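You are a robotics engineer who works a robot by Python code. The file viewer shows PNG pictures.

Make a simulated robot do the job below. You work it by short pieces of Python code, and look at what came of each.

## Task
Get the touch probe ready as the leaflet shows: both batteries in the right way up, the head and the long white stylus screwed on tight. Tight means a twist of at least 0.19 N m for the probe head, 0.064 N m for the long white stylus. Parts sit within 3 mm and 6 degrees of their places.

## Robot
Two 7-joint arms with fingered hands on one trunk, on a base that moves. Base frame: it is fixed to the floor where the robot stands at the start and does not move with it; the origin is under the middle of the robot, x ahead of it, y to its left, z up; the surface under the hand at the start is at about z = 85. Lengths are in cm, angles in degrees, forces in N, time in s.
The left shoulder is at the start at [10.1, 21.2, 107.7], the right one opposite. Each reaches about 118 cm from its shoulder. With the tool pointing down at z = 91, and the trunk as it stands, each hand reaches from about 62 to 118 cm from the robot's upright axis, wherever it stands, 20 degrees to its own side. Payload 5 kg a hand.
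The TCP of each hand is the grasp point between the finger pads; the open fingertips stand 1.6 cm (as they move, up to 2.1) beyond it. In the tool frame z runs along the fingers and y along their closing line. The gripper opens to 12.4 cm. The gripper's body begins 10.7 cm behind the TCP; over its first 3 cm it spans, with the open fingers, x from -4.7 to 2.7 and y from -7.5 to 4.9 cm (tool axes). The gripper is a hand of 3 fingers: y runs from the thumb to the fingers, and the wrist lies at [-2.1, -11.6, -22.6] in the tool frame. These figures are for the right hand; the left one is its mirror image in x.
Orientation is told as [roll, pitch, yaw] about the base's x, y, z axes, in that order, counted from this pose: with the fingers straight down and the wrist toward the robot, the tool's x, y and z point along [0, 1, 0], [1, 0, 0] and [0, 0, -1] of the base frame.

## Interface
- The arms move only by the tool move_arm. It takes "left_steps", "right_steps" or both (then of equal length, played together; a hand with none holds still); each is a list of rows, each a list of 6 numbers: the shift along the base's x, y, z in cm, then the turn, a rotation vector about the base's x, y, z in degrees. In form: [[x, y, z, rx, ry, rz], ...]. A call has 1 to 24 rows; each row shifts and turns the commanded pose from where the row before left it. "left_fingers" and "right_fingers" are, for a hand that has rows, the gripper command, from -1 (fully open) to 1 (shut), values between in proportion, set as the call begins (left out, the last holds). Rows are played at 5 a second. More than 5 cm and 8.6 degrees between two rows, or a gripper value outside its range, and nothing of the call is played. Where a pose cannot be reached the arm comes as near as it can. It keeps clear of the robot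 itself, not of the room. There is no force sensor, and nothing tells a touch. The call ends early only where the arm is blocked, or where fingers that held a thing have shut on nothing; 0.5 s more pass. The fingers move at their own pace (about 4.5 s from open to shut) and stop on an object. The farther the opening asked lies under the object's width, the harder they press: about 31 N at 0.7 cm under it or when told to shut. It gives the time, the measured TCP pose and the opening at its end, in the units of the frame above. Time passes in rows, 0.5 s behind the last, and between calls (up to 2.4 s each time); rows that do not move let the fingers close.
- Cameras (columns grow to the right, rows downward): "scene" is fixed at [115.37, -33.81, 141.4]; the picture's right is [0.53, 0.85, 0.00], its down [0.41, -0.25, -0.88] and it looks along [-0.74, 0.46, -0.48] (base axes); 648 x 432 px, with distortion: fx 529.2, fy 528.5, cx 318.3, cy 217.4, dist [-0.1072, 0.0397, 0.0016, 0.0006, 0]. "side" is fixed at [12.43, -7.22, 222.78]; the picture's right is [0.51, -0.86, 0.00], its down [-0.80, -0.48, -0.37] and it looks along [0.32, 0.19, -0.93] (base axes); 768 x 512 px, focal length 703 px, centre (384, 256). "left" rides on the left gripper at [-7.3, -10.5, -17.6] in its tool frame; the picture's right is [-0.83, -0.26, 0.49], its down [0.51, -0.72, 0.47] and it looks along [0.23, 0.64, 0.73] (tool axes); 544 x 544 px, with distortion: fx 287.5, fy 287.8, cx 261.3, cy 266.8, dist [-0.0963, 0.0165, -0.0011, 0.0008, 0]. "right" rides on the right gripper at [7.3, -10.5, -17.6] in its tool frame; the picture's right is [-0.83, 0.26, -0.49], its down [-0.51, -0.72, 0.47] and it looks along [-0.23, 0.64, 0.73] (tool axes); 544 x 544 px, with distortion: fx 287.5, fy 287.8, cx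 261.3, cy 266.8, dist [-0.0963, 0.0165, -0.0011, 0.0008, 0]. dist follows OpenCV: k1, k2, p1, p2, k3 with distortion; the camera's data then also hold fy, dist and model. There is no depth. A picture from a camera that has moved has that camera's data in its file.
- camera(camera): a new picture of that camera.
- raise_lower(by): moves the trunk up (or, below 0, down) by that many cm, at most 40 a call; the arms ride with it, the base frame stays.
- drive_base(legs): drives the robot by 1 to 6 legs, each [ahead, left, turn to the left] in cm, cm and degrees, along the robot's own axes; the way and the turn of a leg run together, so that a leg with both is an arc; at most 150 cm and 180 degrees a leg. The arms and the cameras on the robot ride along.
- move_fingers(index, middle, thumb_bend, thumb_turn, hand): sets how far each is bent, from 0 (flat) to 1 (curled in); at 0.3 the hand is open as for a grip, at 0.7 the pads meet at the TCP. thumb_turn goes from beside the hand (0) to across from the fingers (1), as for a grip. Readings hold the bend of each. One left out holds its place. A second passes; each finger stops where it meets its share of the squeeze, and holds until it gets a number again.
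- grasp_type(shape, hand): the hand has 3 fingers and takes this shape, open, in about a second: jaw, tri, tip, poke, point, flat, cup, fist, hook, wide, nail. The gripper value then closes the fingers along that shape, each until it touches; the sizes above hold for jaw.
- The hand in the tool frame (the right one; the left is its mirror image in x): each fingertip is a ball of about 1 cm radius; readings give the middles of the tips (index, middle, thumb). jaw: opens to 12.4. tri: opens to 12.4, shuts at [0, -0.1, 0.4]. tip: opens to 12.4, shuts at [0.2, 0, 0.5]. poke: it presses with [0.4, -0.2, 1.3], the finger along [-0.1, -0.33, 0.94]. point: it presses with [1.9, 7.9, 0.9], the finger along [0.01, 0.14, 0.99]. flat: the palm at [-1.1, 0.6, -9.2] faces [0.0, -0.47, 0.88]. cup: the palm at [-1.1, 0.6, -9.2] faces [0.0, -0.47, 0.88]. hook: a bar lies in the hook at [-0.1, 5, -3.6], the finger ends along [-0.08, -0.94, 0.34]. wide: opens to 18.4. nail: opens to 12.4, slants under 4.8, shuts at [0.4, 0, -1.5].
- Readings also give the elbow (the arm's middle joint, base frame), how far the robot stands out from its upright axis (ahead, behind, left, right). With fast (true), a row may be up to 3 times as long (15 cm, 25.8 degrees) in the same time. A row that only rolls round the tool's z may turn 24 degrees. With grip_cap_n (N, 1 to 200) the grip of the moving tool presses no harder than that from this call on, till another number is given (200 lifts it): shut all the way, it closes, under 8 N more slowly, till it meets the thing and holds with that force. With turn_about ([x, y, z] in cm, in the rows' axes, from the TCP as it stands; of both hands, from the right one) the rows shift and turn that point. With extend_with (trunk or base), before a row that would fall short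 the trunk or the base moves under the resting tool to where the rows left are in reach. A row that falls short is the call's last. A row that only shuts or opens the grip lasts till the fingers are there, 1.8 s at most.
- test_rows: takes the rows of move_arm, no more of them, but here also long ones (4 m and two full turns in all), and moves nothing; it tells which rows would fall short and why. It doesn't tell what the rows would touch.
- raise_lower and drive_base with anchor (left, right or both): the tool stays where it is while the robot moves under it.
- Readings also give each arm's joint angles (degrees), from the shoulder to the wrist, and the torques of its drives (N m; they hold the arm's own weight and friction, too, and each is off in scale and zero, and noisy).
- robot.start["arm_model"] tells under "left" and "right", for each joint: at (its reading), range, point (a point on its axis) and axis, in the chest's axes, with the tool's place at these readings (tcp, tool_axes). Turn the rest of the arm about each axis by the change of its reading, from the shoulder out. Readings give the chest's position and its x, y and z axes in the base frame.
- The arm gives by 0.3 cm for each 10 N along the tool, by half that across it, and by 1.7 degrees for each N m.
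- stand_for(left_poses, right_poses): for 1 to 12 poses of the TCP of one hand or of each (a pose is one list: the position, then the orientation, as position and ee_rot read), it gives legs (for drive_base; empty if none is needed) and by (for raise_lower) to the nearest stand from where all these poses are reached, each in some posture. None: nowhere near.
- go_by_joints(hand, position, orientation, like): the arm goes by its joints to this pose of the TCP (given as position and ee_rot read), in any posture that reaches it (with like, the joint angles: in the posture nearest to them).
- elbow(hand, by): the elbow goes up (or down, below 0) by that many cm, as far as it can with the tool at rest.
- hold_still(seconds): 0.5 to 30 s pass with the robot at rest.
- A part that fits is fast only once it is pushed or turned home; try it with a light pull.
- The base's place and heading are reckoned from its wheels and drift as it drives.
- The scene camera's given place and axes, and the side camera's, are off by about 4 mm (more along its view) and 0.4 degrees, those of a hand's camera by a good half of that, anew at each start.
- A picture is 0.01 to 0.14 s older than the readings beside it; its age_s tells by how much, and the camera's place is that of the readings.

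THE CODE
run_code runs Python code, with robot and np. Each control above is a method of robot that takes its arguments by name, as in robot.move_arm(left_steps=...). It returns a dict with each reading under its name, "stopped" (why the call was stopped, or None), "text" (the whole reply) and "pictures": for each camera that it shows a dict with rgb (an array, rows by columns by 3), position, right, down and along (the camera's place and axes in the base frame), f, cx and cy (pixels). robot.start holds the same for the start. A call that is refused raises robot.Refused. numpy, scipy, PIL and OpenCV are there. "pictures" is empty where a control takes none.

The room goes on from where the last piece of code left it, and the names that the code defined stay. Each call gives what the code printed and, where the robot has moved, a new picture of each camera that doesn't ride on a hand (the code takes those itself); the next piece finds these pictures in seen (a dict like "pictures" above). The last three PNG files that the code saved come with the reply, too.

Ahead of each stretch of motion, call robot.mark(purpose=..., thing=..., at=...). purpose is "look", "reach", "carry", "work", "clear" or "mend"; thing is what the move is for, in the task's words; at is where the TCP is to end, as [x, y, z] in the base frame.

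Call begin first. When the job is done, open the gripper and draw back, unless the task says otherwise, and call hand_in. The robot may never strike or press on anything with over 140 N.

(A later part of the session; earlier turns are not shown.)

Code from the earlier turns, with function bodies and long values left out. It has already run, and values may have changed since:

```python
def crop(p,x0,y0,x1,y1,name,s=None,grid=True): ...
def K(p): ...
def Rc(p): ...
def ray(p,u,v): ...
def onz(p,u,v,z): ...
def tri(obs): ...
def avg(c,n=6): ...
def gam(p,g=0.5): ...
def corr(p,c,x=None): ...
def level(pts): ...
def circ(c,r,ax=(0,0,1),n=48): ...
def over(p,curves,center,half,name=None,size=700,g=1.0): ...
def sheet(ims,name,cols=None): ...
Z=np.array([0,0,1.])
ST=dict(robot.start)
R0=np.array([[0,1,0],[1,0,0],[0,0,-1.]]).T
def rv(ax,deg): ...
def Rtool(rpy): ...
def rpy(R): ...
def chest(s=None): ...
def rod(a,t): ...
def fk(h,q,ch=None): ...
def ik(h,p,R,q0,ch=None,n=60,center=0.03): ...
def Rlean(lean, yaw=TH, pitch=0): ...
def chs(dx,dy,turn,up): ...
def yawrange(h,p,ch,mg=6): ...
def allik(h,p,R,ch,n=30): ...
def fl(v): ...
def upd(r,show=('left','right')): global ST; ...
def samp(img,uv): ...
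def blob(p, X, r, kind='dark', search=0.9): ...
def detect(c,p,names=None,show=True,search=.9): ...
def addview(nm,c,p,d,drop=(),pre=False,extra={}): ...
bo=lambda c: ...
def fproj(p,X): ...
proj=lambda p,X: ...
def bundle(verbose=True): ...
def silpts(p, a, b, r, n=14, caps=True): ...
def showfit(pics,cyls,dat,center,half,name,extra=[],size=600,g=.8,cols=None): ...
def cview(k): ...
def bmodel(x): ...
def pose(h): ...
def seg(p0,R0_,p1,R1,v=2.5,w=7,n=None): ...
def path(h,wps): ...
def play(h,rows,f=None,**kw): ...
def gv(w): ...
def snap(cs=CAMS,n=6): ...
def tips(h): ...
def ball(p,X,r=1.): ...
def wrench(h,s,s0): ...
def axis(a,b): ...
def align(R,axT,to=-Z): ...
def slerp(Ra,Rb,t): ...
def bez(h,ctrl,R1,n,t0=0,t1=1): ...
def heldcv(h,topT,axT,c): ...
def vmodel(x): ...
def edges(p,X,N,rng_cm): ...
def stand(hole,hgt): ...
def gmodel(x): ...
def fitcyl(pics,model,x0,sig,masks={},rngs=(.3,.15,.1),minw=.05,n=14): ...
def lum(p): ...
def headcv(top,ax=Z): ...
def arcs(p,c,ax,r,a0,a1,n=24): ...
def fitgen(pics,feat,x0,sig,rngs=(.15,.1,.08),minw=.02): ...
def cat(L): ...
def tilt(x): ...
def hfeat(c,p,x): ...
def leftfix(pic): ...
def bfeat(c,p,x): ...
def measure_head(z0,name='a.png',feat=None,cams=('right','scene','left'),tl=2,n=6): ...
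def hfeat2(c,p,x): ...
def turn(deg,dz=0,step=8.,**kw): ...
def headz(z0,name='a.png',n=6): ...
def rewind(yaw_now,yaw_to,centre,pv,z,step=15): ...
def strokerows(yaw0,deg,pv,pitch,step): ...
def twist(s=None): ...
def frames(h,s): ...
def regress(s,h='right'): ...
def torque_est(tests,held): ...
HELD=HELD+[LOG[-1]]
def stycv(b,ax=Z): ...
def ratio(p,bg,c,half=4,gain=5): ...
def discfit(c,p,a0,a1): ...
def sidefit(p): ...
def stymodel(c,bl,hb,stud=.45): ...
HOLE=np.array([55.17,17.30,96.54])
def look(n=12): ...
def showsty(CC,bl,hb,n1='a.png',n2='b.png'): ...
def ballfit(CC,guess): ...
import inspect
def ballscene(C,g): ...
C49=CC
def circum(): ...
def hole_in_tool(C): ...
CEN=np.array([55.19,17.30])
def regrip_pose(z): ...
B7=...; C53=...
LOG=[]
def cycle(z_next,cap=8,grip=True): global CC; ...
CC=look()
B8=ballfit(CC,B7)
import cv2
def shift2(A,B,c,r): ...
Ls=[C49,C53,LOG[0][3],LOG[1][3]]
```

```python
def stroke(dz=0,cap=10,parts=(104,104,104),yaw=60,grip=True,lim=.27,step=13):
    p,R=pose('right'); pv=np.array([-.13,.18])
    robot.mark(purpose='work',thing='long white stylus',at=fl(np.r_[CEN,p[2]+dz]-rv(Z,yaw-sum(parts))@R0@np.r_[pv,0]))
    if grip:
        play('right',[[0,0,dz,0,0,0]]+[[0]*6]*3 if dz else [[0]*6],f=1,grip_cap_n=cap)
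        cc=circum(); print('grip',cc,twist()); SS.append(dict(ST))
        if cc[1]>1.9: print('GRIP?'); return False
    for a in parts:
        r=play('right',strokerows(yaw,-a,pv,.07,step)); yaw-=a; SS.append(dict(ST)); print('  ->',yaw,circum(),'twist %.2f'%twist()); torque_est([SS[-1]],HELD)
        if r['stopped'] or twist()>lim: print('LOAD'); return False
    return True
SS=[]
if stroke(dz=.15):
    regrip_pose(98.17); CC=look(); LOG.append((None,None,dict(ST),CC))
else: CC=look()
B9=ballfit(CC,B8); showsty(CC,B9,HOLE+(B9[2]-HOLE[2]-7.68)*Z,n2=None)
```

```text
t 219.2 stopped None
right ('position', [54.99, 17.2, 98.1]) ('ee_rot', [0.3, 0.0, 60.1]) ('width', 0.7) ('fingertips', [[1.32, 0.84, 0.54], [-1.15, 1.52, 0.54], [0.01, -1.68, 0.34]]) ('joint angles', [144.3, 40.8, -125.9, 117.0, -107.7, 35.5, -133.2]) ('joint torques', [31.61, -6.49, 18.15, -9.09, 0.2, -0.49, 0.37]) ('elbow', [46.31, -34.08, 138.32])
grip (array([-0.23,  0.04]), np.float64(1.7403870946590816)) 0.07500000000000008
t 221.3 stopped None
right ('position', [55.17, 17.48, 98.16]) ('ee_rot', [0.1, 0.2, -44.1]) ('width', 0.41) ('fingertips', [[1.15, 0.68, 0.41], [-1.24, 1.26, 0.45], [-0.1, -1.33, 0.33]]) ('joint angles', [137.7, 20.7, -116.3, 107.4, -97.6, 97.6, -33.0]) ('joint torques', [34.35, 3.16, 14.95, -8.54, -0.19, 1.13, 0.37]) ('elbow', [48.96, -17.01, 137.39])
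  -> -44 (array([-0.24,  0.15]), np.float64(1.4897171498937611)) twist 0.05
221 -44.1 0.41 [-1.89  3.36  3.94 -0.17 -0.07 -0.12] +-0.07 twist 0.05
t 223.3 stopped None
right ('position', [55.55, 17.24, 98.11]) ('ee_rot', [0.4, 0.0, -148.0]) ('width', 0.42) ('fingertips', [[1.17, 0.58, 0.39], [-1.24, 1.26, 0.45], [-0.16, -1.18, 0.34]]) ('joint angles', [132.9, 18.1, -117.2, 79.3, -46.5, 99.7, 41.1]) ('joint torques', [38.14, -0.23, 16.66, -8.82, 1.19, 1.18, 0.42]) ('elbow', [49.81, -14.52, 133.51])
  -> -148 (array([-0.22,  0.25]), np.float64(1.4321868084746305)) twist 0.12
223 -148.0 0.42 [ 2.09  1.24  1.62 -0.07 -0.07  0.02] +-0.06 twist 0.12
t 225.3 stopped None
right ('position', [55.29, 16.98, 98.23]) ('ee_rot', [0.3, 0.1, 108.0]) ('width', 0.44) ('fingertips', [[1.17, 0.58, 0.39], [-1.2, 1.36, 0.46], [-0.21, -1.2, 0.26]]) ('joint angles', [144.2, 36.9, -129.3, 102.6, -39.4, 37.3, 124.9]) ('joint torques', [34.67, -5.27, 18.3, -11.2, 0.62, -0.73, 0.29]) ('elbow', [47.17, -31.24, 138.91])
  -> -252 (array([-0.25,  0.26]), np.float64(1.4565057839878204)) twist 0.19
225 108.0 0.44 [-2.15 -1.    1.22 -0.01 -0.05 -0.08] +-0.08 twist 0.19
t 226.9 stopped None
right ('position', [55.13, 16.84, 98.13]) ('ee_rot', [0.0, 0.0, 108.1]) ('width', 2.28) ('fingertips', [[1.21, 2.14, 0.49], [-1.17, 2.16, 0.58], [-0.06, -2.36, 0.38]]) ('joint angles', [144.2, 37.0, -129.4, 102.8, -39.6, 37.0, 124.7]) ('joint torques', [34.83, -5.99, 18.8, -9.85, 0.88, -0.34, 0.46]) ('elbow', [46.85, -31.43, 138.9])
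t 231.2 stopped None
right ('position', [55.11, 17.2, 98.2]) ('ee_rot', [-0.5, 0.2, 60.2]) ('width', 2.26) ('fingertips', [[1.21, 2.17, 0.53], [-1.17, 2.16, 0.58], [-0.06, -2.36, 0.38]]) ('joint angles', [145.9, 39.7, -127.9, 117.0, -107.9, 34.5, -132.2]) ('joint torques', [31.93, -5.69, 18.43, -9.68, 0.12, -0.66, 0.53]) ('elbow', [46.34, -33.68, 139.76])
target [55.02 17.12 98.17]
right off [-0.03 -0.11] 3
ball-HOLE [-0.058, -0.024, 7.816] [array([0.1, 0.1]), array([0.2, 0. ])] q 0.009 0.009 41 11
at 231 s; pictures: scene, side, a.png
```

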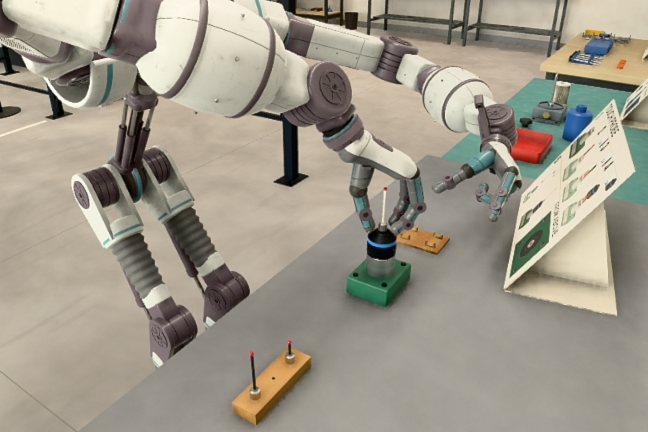

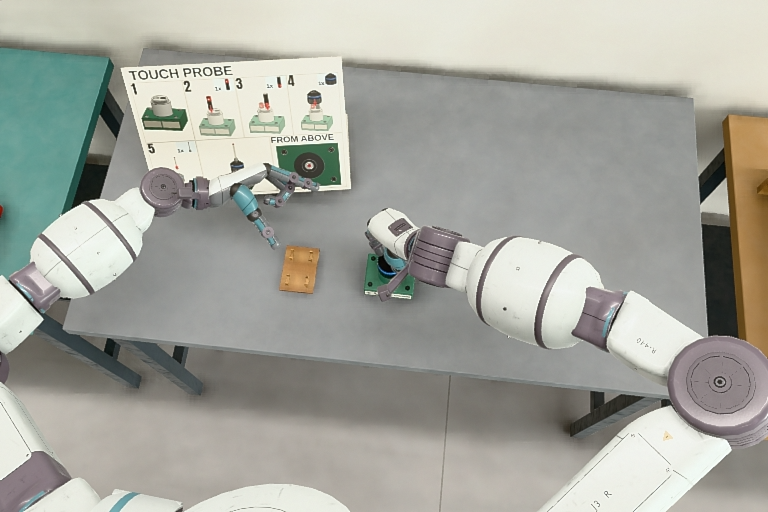

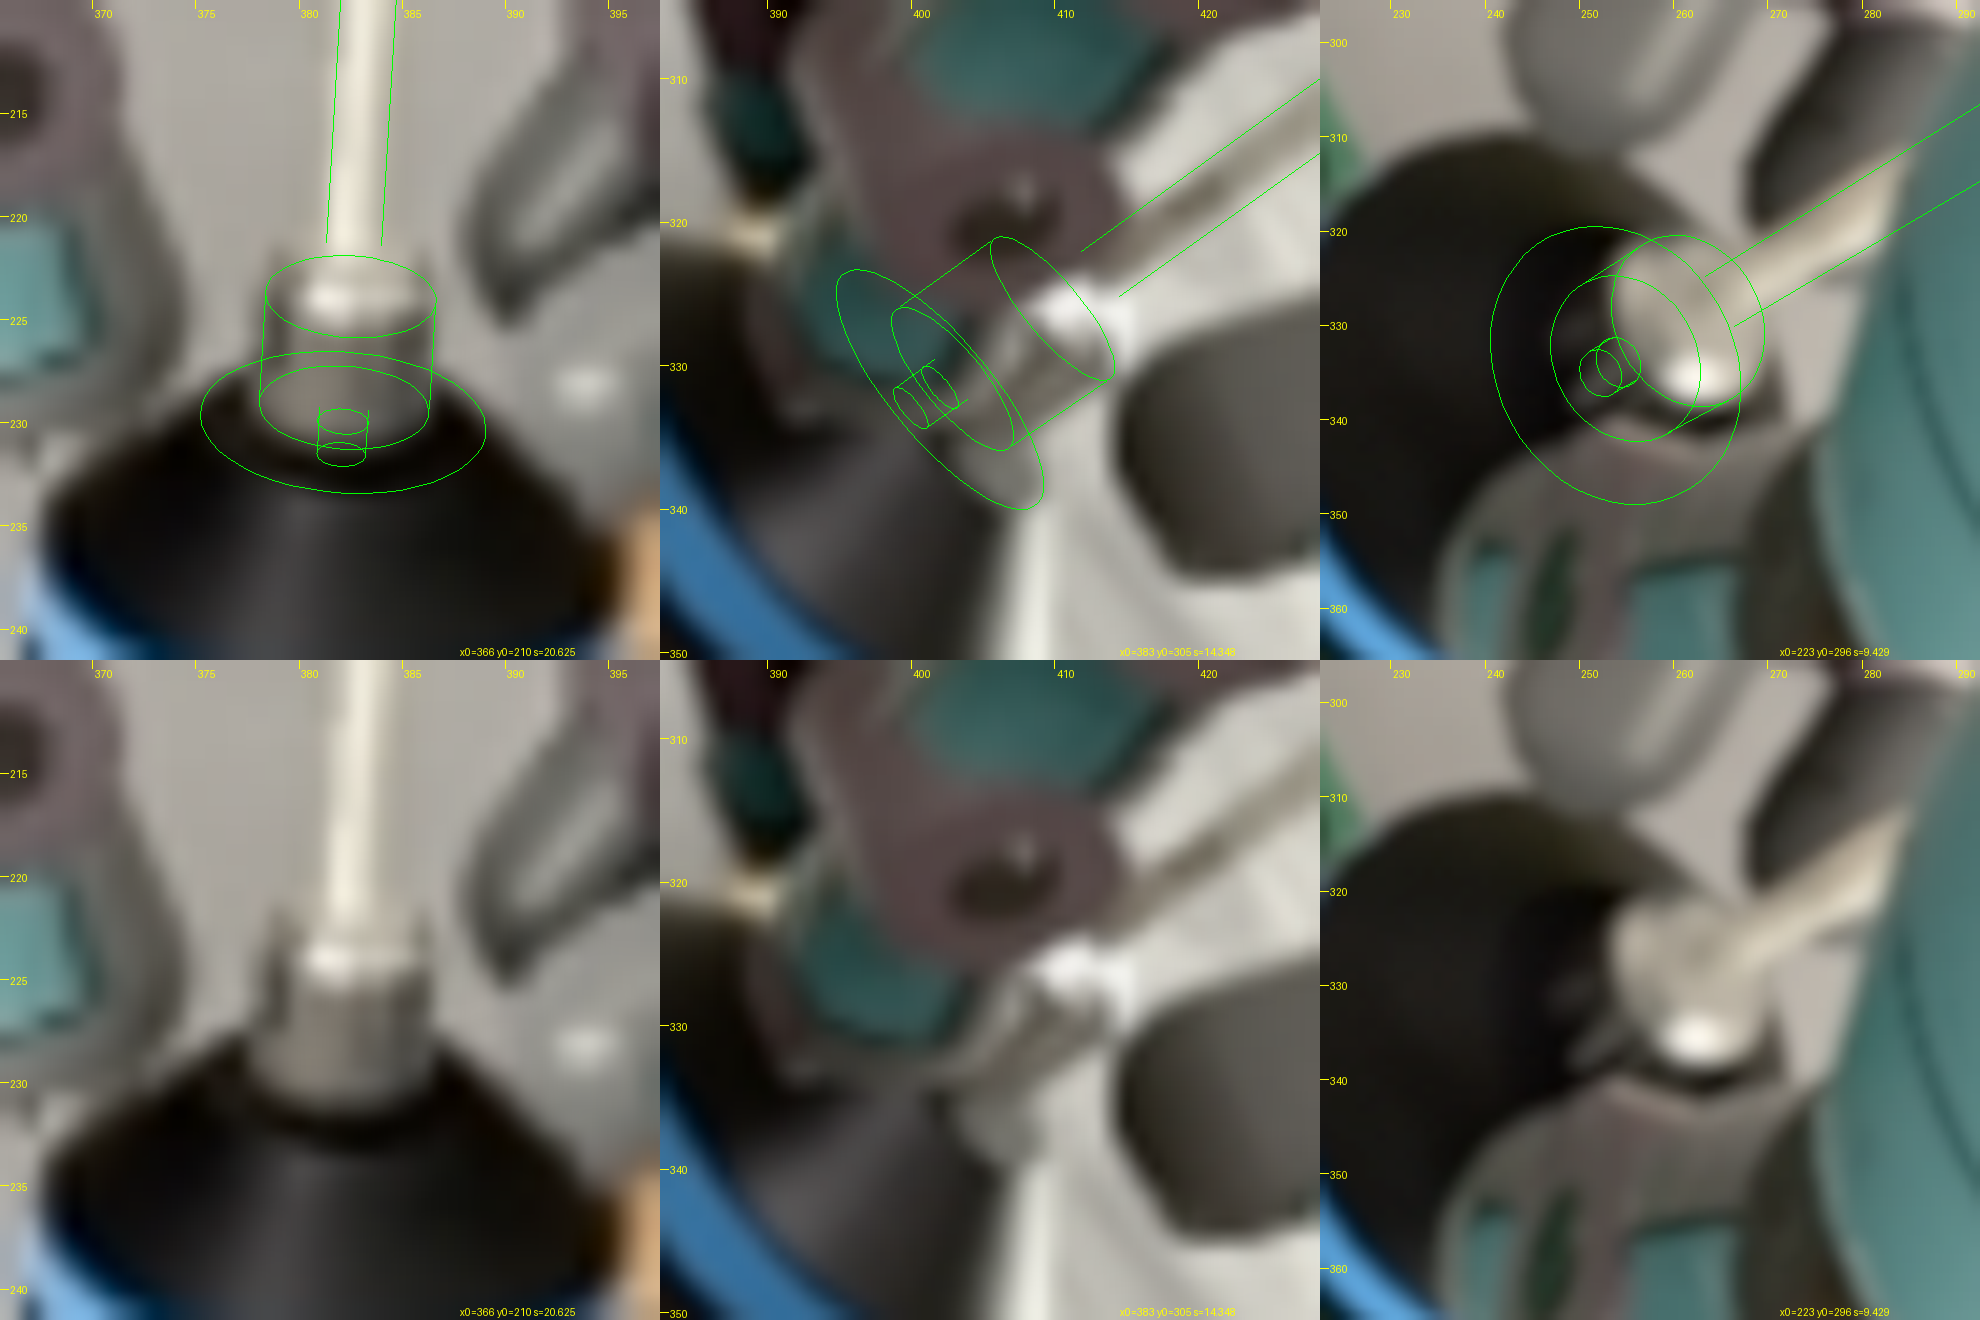

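```python
if stroke(cap=10):
    regrip_pose(98.12); CC=look(); LOG.append((None,None,dict(ST),CC))
else: CC=look()
B10=ballfit(CC,B9); showsty(CC,B10,HOLE+(B10[2]-HOLE[2]-7.68)*Z,n2=None)
```

```text
t 232.5 stopped None
right ('position', [55.12, 17.08, 98.21]) ('ee_rot', [-0.1, 0.1, 59.9]) ('width', 0.24) ('fingertips', [[1.13, 0.92, 0.52], [-1.23, 1.48, 0.69], [0.0, -1.41, 0.38]]) ('joint angles', [145.9, 39.8, -127.9, 117.0, -108.0, 34.4, -131.9]) ('joint torques', [31.37, -6.46, 17.96, -8.31, 0.21, -0.66, 0.58]) ('elbow', [46.05, -33.93, 139.02])
grip (array([-0.29,  0.17]), np.float64(1.6087065796228335)) -0.050000000000000044
t 234.6 stopped None
right ('position', [55.12, 17.55, 98.3]) ('ee_rot', [0.3, -0.2, -43.9]) ('width', 0.18) ('fingertips', [[1.21, 0.73, 0.46], [-1.18, 1.27, 0.56], [-0.23, -1.24, 0.36]]) ('joint angles', [138.2, 20.3, -116.9, 107.5, -97.5, 97.1, -32.7]) ('joint torques', [34.36, 1.31, 14.9, -10.27, -0.38, 1.31, 0.46]) ('elbow', [48.77, -16.84, 137.33])
  -> -44 (array([-0.16,  0.22]), np.float64(1.4625102114859239)) twist 0.25
235 -43.9 0.18 [-2.78  2.55  3.56  0.01 -0.07  0.03] +-0.07 twist 0.25
t 236.6 stopped None
right ('position', [55.55, 17.23, 98.14]) ('ee_rot', [0.3, -0.1, -148.2]) ('width', 0.2) ('fingertips', [[1.21, 0.73, 0.46], [-1.18, 1.27, 0.56], [-0.21, -1.16, 0.47]]) ('joint angles', [133.6, 17.9, -117.9, 79.3, -45.7, 99.4, 40.8]) ('joint torques', [38.25, -0.59, 16.57, -9.19, 1.04, 0.72, 0.4]) ('elbow', [50.02, -14.57, 133.98])
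  -> -148 (array([-0.15,  0.27]), np.float64(1.434117175418442)) twist 0.23
237 -148.2 0.2 [ 1.19 -0.13  2.36 -0.07 -0.05  0.07] +-0.06 twist 0.23
t 238.7 stopped None
right ('position', [55.13, 16.89, 98.19]) ('ee_rot', [-0.1, 0.0, 107.6]) ('width', 0.41) ('fingertips', [[1.14, 0.68, 0.26], [-1.23, 1.17, 0.49], [-0.25, -1.29, 0.34]]) ('joint angles', [144.3, 36.9, -129.4, 102.9, -40.0, 36.8, 125.7]) ('joint torques', [35.09, -6.34, 20.8, -11.46, 0.81, -1.26, 0.25]) ('elbow', [46.69, -31.25, 138.95])
  -> -252 (array([-0.2 ,  0.15]), np.float64(1.4440257893546864)) twist 0.20
239 107.6 0.41 [-2.17 -3.82 -0.17  0.04 -0.04 -0.19] +-0.08 twist 0.20
t 240.0 stopped None
right ('position', [55.2, 17.04, 98.16]) ('ee_rot', [-0.1, 0.0, 107.9]) ('width', 2.6) ('fingertips', [[1.24, 2.22, 0.54], [-1.21, 2.18, 0.36], [-0.01, -2.36, 0.31]]) ('joint angles', [144.2, 36.9, -129.2, 102.8, -40.0, 36.8, 125.3]) ('joint torques', [34.03, -6.18, 18.83, -10.28, 0.92, -0.3, 0.41]) ('elbow', [46.99, -31.42, 138.53])
t 244.4 stopped None
right ('position', [55.06, 17.22, 98.2]) ('ee_rot', [0.0, 0.2, 60.0]) ('width', 2.6) ('fingertips', [[1.24, 2.22, 0.54], [-1.21, 2.18, 0.36], [-0.01, -2.36, 0.31]]) ('joint angles', [145.9, 39.8, -127.9, 117.0, -107.7, 34.3, -132.0]) ('joint torques', [32.51, -5.86, 18.51, -9.58, -0.11, -0.62, 0.64]) ('elbow', [46.15, -33.95, 139.28])
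target [55.02 17.12 98.12]
right off [ 0.03 -0.07] 3
ball-HOLE [0.02, -0.078, 7.769] [array([0., 0.]), array([0.1, 0. ])] q 0.009 0.021 27 13
at 244 s; pictures: scene, side, a.png
```

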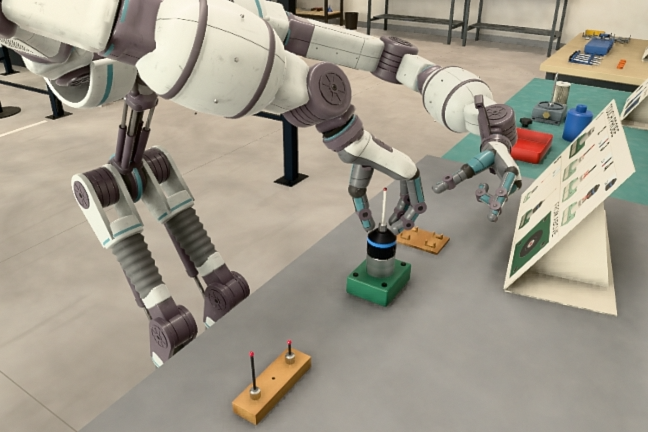

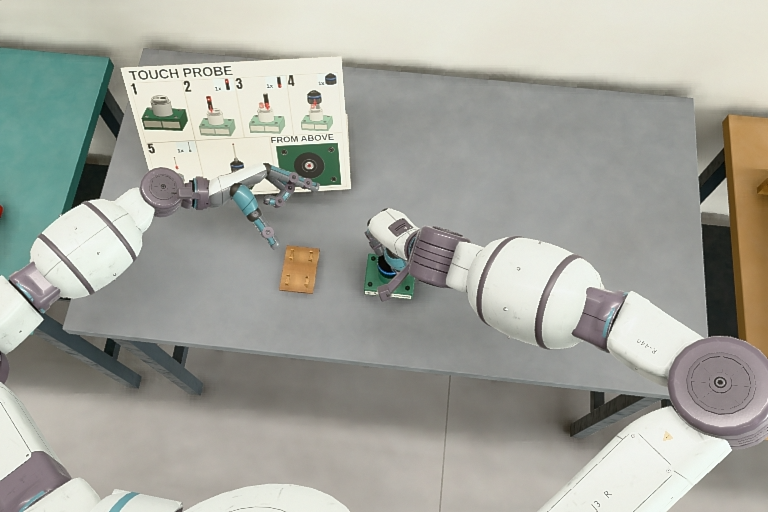

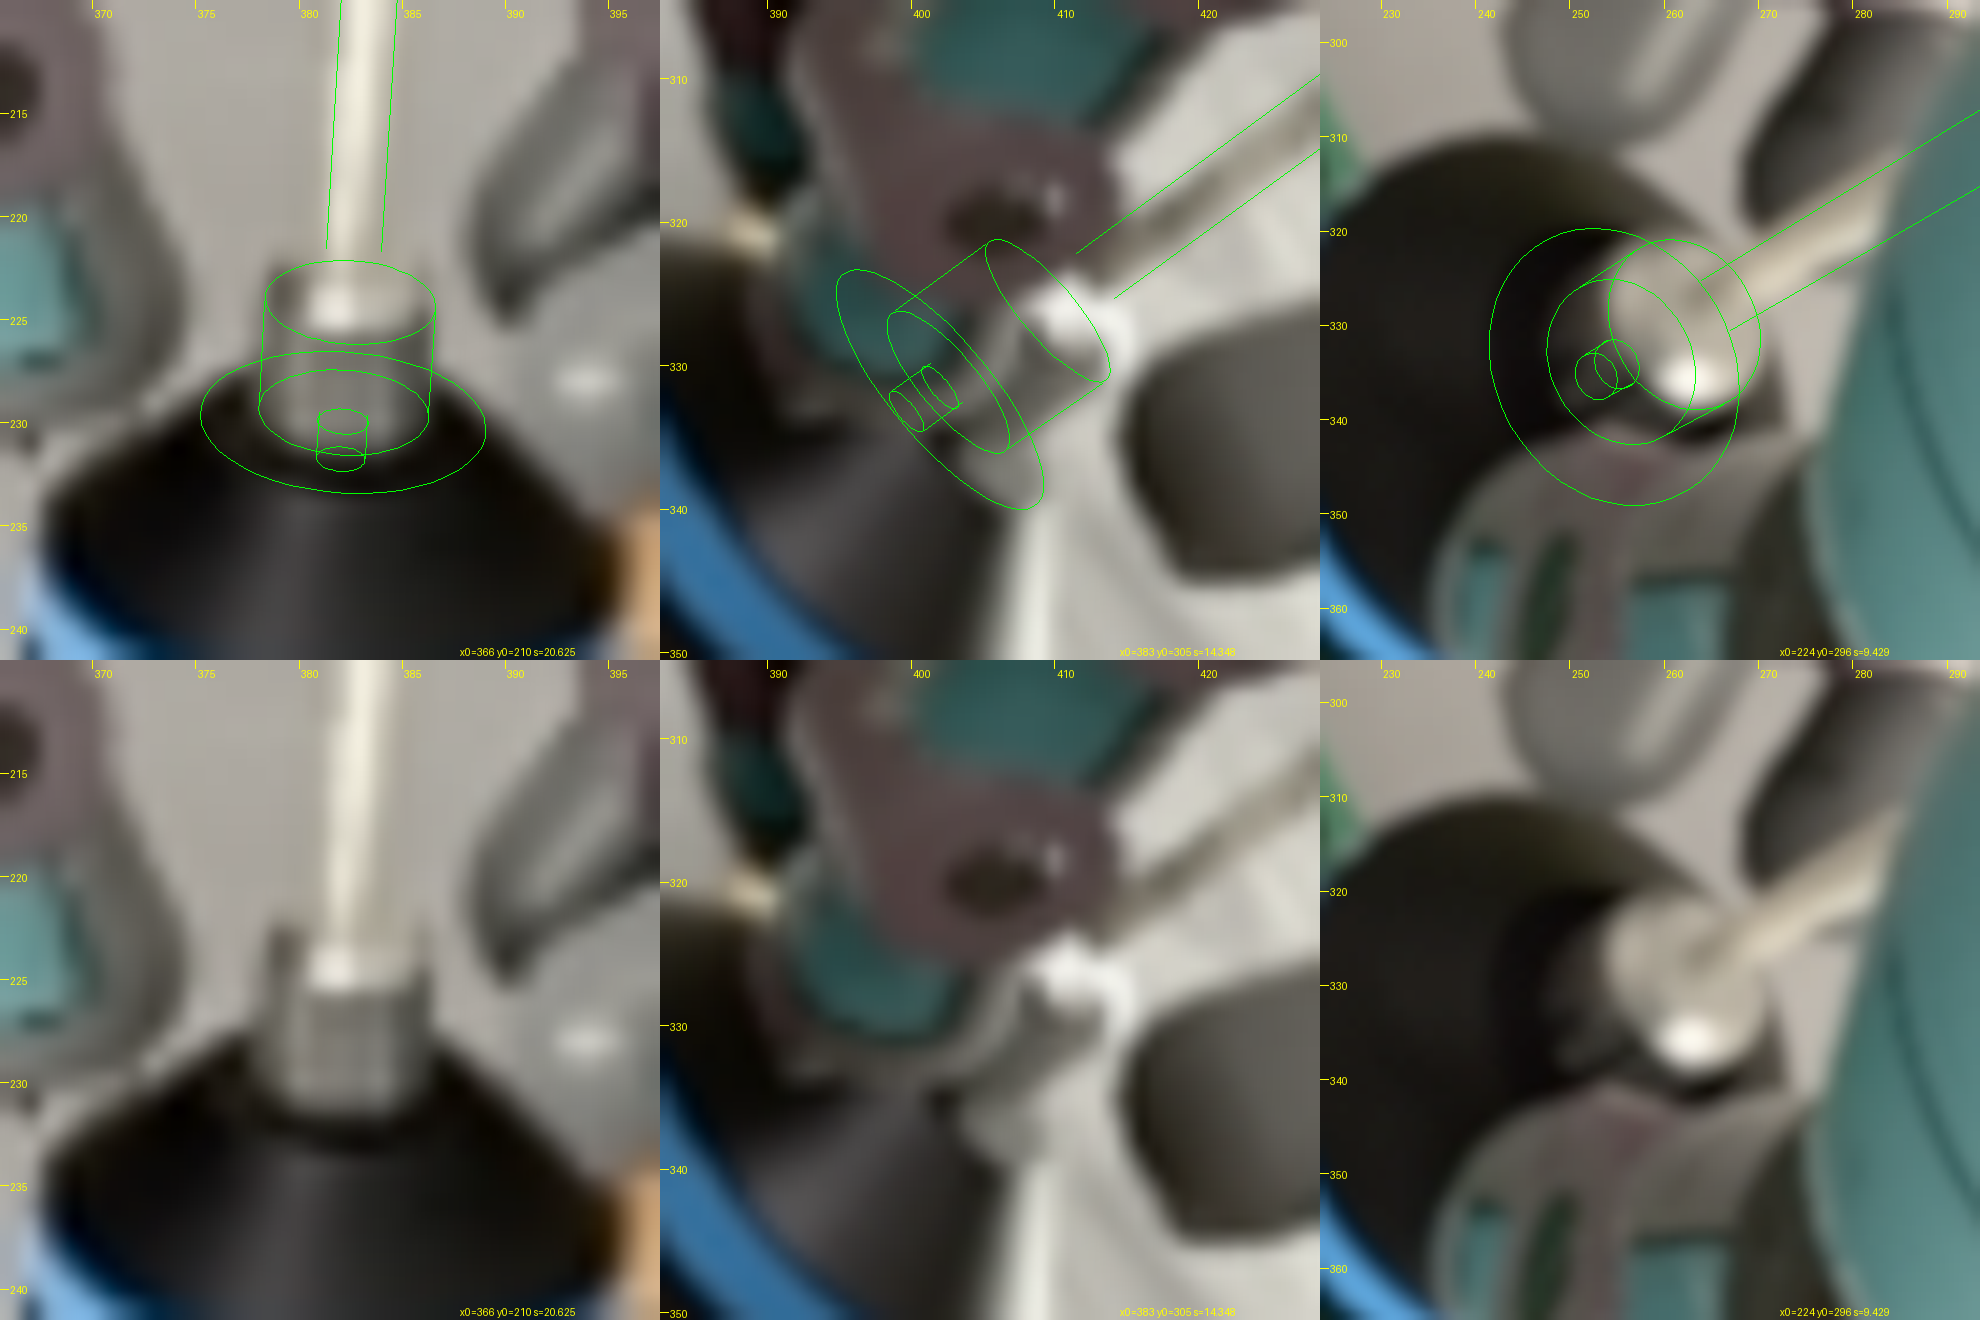

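```python
p,R=pose('right'); pv=np.array([-.13,.18])
robot.mark(purpose='work',thing='long white stylus',at=fl(np.r_[CEN,98.1]-rv(Z,-252)@R0@np.r_[pv,0]))
play('right',[[0]*6],f=1,grip_cap_n=14); print('grip',circum(),twist()); SS.append(dict(ST))
rows=strokerows(60,-8,pv,.07,8)+strokerows(52,-96,pv,.07,12); rows[0][2]-=.08
play('right',rows); SS.append(dict(ST)); print(circum(),'twist',twist()); torque_est(SS[-2:],HELD)
Ca=look(); ballfit(Ca,B10)
if twist()<.36 and circum()[1]>1.3:
    play('right',strokerows(-44,-104,pv,.07,12)); SS.append(dict(ST)); print(circum(),'twist',twist()); torque_est(SS[-1:],HELD)
CC=look(); Cb=CC; B11=ballfit(CC,B10); showsty(CC,B11,HOLE+(B11[2]-HOLE[2]-7.68)*Z,n2=None)
```

```text
t 246.2 stopped None
right ('position', [55.06, 17.2, 98.18]) ('ee_rot', [0.1, 0.1, 60.0]) ('width', 0.62) ('fingertips', [[1.3, 0.83, 0.47], [-1.24, 1.08, 0.43], [0.06, -1.44, 0.31]]) ('joint angles', [145.8, 39.9, -127.9, 117.0, -107.8, 34.2, -131.9]) ('joint torques', [31.39, -5.47, 17.67, -8.55, 0.08, -0.5, 0.46]) ('elbow', [46.23, -33.68, 139.23])
grip (array([-0.05,  0.1 ]), np.float64(1.5405005595242205)) -0.02999999999999997
t 248.6 stopped None
right ('position', [55.17, 17.45, 98.03]) ('ee_rot', [0.4, -0.1, -43.8]) ('width', 0.53) ('fingertips', [[1.19, 0.54, 0.43], [-1.24, 1.08, 0.43], [0.06, -1.44, 0.31]]) ('joint angles', [138.4, 20.2, -117.3, 107.6, -97.4, 96.8, -32.7]) ('joint torques', [34.06, -0.59, 16.1, -9.08, 0.05, 0.86, 0.4]) ('elbow', [48.92, -16.59, 137.94])
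(array([-0.2 ,  0.02]), np.float64(1.4840327295366615)) twist -0.08500000000000002
246 60.0 0.62 [ 0.07  0.18  1.76 -0.03  0.02  0.02] +-0.07 twist -0.03
249 -43.8 0.53 [ 0.07  0.81  2.97  0.03 -0.02  0.03] +-0.07 twist -0.09
right off [-0.3   0.02] 2
ball-HOLE [-0.233, -0.084, 7.822] [array([-0.6, -0.7]), array([-1.6, -0.2])] q 0.01 0.03 26 0
t 250.8 stopped None
right ('position', [55.5, 17.27, 98.23]) ('ee_rot', [0.6, -0.2, -148.2]) ('width', 0.48) ('fingertips', [[1.19, 0.54, 0.43], [-1.27, 0.96, 0.36], [-0.05, -1.29, 0.35]]) ('joint angles', [132.9, 17.8, -117.9, 79.2, -46.1, 99.4, 41.0]) ('joint torques', [37.17, -2.04, 17.09, -8.46, 1.35, 0.43, 0.18]) ('elbow', [49.71, -14.6, 133.77])
(array([-0.15,  0.11]), np.float64(1.4056110106922513)) twist 0.009999999999999967
251 -148.2 0.48 [ 2.54 -1.66  3.48 -0.05 -0.05 -0.1 ] +-0.06 twist 0.01
right off [0.09 0.06] 3
ball-HOLE [-0.013, -0.018, 7.747] [array([0.1, 0.1]), array([0.3, 0. ])] q 0.007 0.006 22 33
at 251 s; pictures: scene, side, a.png
```

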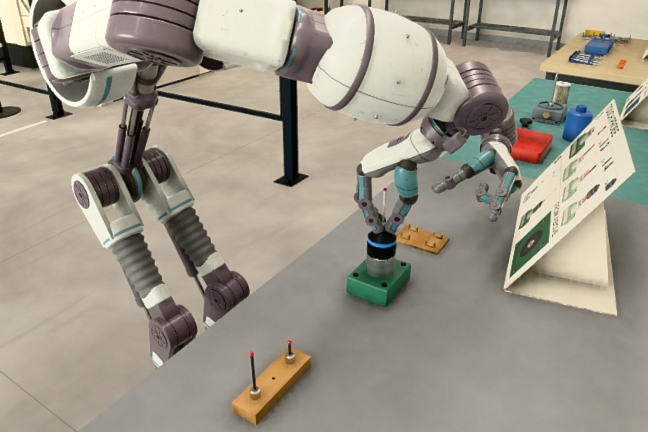

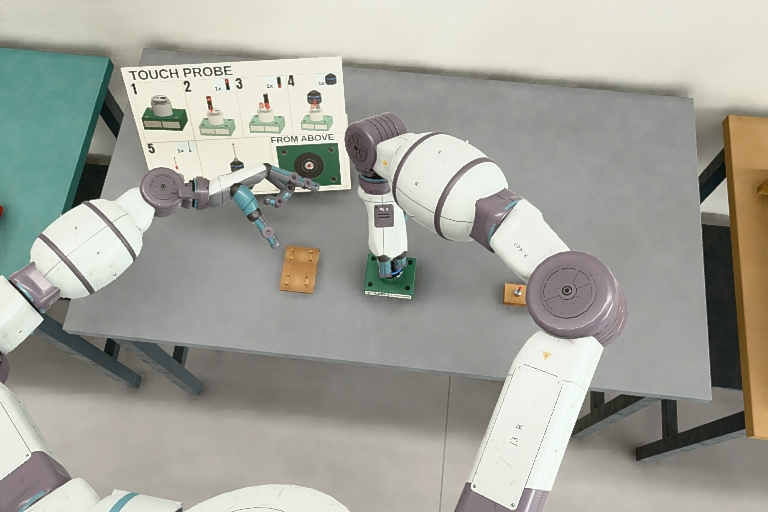

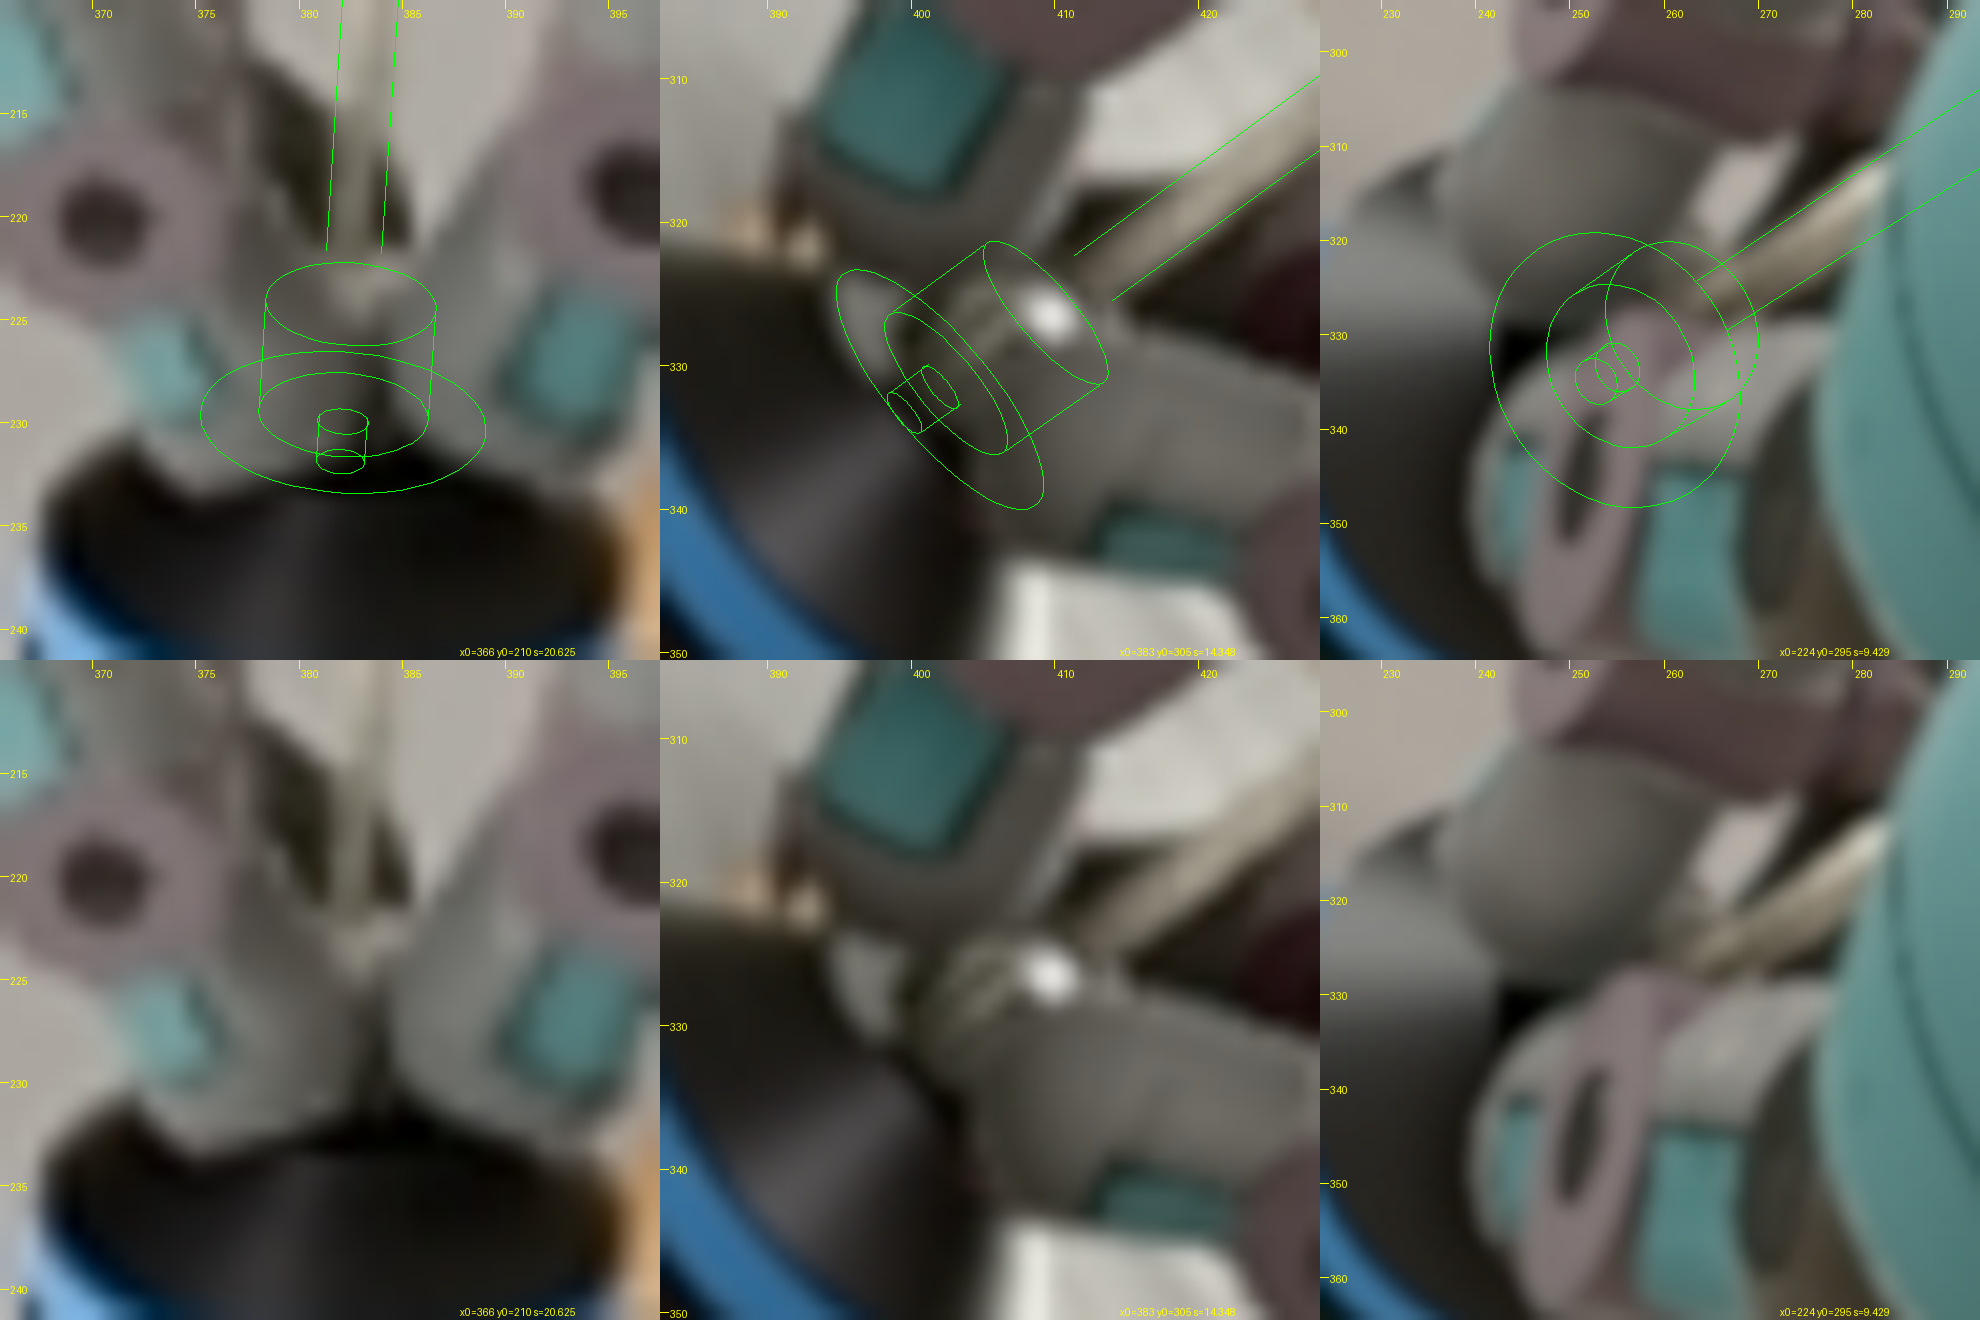

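```python
play('right',strokerows(-148,-104,pv,.07,12)); SS.append(dict(ST)); print(circum(),'twist',twist()); torque_est(SS[-1:],HELD)
Cc=look()
if twist()<.2:
    regrip_pose(98.14); CC=look(); LOG.append((None,None,dict(ST),CC))
else: CC=Cc
B12=ballfit(CC,B10); showsty(CC,B12,HOLE+(B12[2]-HOLE[2]-7.68)*Z,n2=None)
```

```text
t 252.9 stopped None
right ('position', [55.0, 16.86, 98.23]) ('ee_rot', [0.0, -0.2, 107.9]) ('width', 0.47) ('fingertips', [[1.1, 0.21, 0.21], [-1.32, 1.2, 0.33], [-0.35, -1.13, 0.22]]) ('joint angles', [143.7, 37.2, -128.9, 102.8, -40.1, 37.0, 125.2]) ('joint torques', [34.1, -6.49, 19.0, -11.26, 0.65, -1.06, 0.47]) ('elbow', [47.08, -31.47, 138.18])
(array([-0.29,  0.26]), np.float64(1.3924776454799683)) twist 0.24
253 107.9 0.47 [-2.13 -2.82  2.12  0.09 -0.02  0.11] +-0.08 twist 0.24
right off [ 0.1  -0.01] 3
ball-HOLE [-0.052, 0.011, 7.726] [array([-0.1, -0.1]), array([-0.3, -0. ])] q 0.007 0.009 26 20
at 253 s; pictures: scene, side, a.png
```

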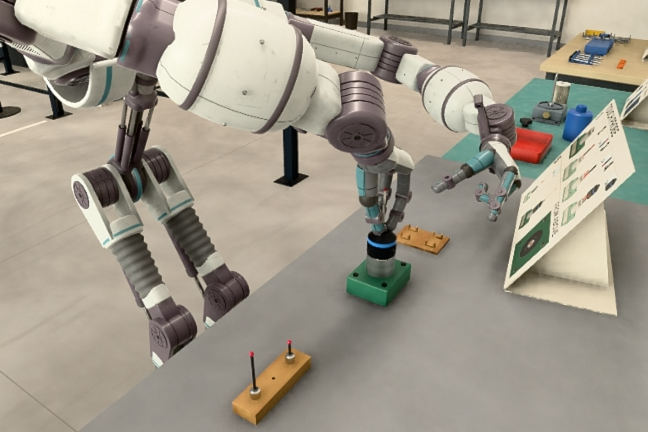

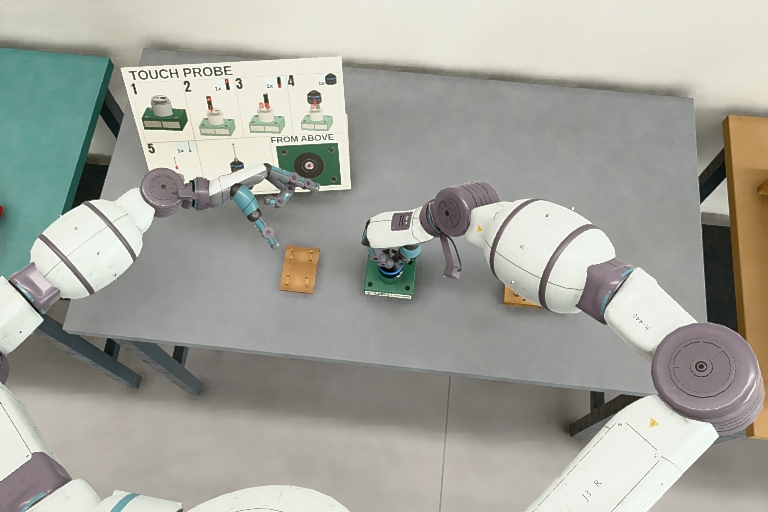

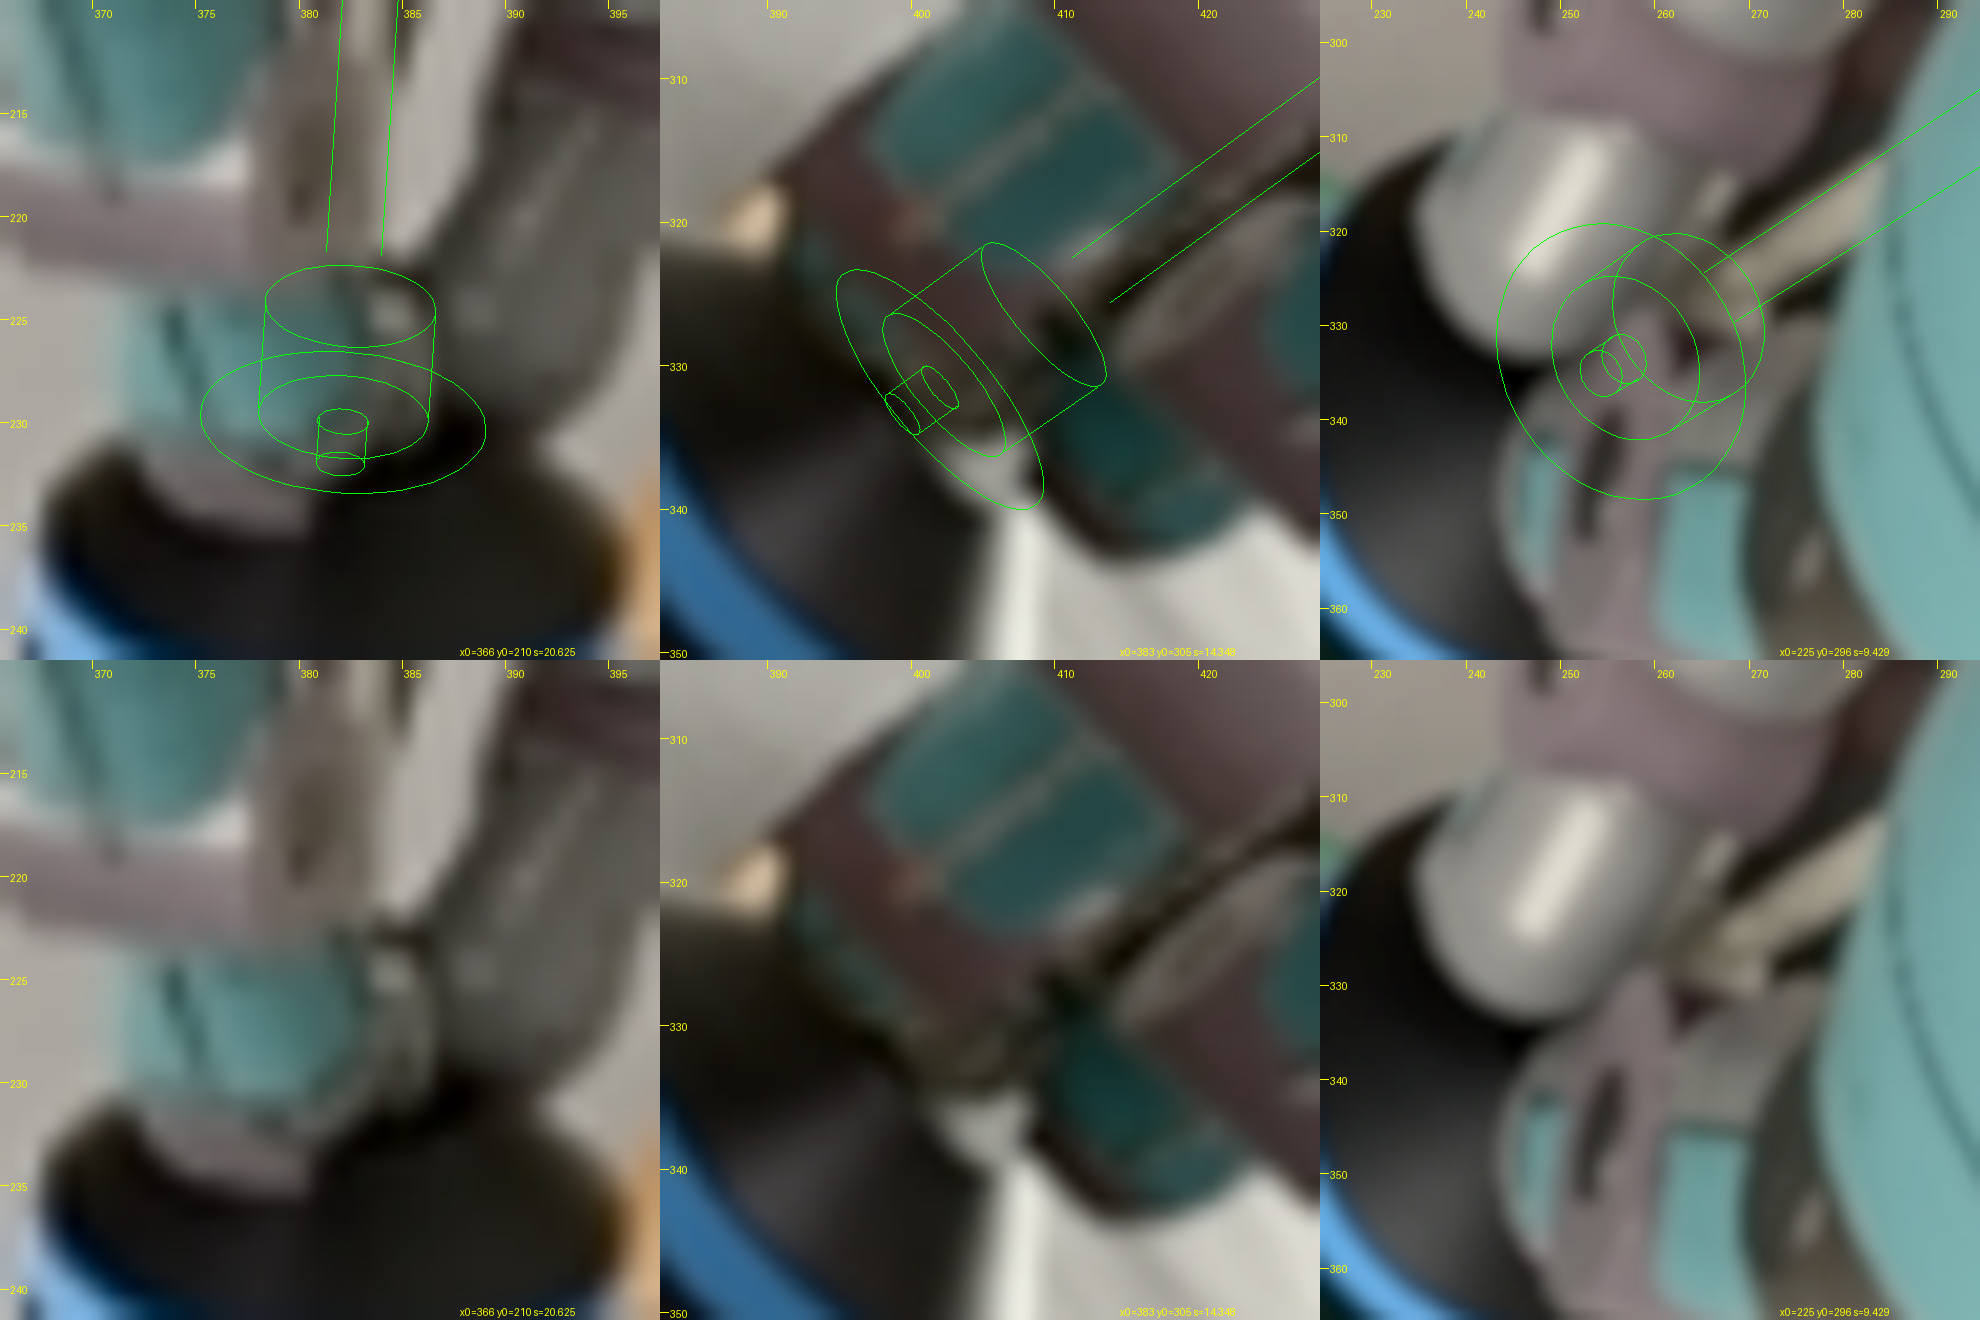

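```python
SE=dict(ST)
PV=np.array([0.05,0.26])
endp=np.r_[CEN,98.14]-rv(Z,60)@R0@np.r_[PV,0]
robot.mark(purpose='reach',thing='long white stylus',at=fl(endp))
play('right',[[0]*6],f=gv(2.4)); SO=dict(ST)
Cd=look()
play('right',rewind(ST['right_ee_rot'][2]-360,60,CEN,PV,98.14,step=18)); print('target',endp)
CC=look(20); LOG.append((None,None,dict(ST),CC)); torque_est([SE,SO,ST],HELD)
B13=ballfit(CC,B10); showsty(CC,B13,HOLE,n2=None)
for L in LOG: print(shift2(C49['left'],L[3]['left'],(402,316),8)[0],shift2(C49['scene'],L[3]['scene'],(364,214),9)[0],shift2(C49['scene'],L[3]['scene'],(402,218),9)[0],L[2]['right_position'],ballscene(L[3]['scene'],B10)[0])
```

```text
t 254.5 stopped None
right ('position', [55.15, 17.08, 98.05]) ('ee_rot', [0.0, -0.1, 107.9]) ('width', 2.48) ('fingertips', [[1.15, 2.23, 0.52], [-1.32, 2.23, 0.47], [-0.12, -2.28, 0.36]]) ('joint angles', [143.7, 37.1, -128.9, 102.7, -40.1, 37.0, 125.2]) ('joint torques', [35.03, -5.73, 18.83, -10.09, 0.87, -0.31, 0.39]) ('elbow', [46.96, -31.24, 138.39])
right off [0.12 0.08] 3
t 258.9 stopped None
right ('position', [55.11, 17.06, 98.24]) ('ee_rot', [0.2, 0.3, 60.1]) ('width', 2.47) ('fingertips', [[1.16, 2.18, 0.49], [-1.32, 2.23, 0.47], [0.05, -2.38, 0.41]]) ('joint angles', [145.7, 40.1, -127.7, 117.0, -107.3, 34.3, -132.8]) ('joint torques', [31.69, -5.76, 18.31, -9.39, -0.05, -0.64, 0.61]) ('elbow', [46.1, -33.91, 139.04])
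target [55.1  17.05 98.14]
right off [ 0.1  -0.08] 3
253 107.9 0.47 [-2.13 -2.82  2.12  0.09 -0.02  0.11] +-0.08 twist 0.24
254 107.9 2.48 [-0.26 -0.18 -0.06  0.04 -0.03 -0.1 ] +-0.08 twist 0.03
259 60.1 2.47 [-1.07 -1.41  1.81 -0.01  0.04  0.2 ] +-0.07 twist -0.13
ball-HOLE [-0.0, -0.086, 7.738] [array([0.1, 0.1]), array([0.2, 0. ])] q 0.006 0.005 33 22
[ 1.18 -0.58] [ 0.43 -1.61] [ 0.07 -1.54] [55.06, 17.13, 98.36] [384.88 187.91]
[0.24 0.54] [ 0.39 -0.11] [-0.18 -0.26] [55.14, 17.1, 97.98] [384.56 188.08]
[ 1.2  -0.41] [ 1.46 -0.98] [ 0.24 -1.34] [55.11, 17.2, 98.2] [384.52 188.44]
[ 0.75 -0.64] [ 0.96 -1.29] [ 0.61 -1.37] [55.06, 17.22, 98.2] [384.57 188.99]
[ 2.71 -1.04] [-0.08 -1.12] [-0.45 -1.07] [55.11, 17.06, 98.24] [384.41 189.07]
at 259 s; pictures: scene, side, a.png
```

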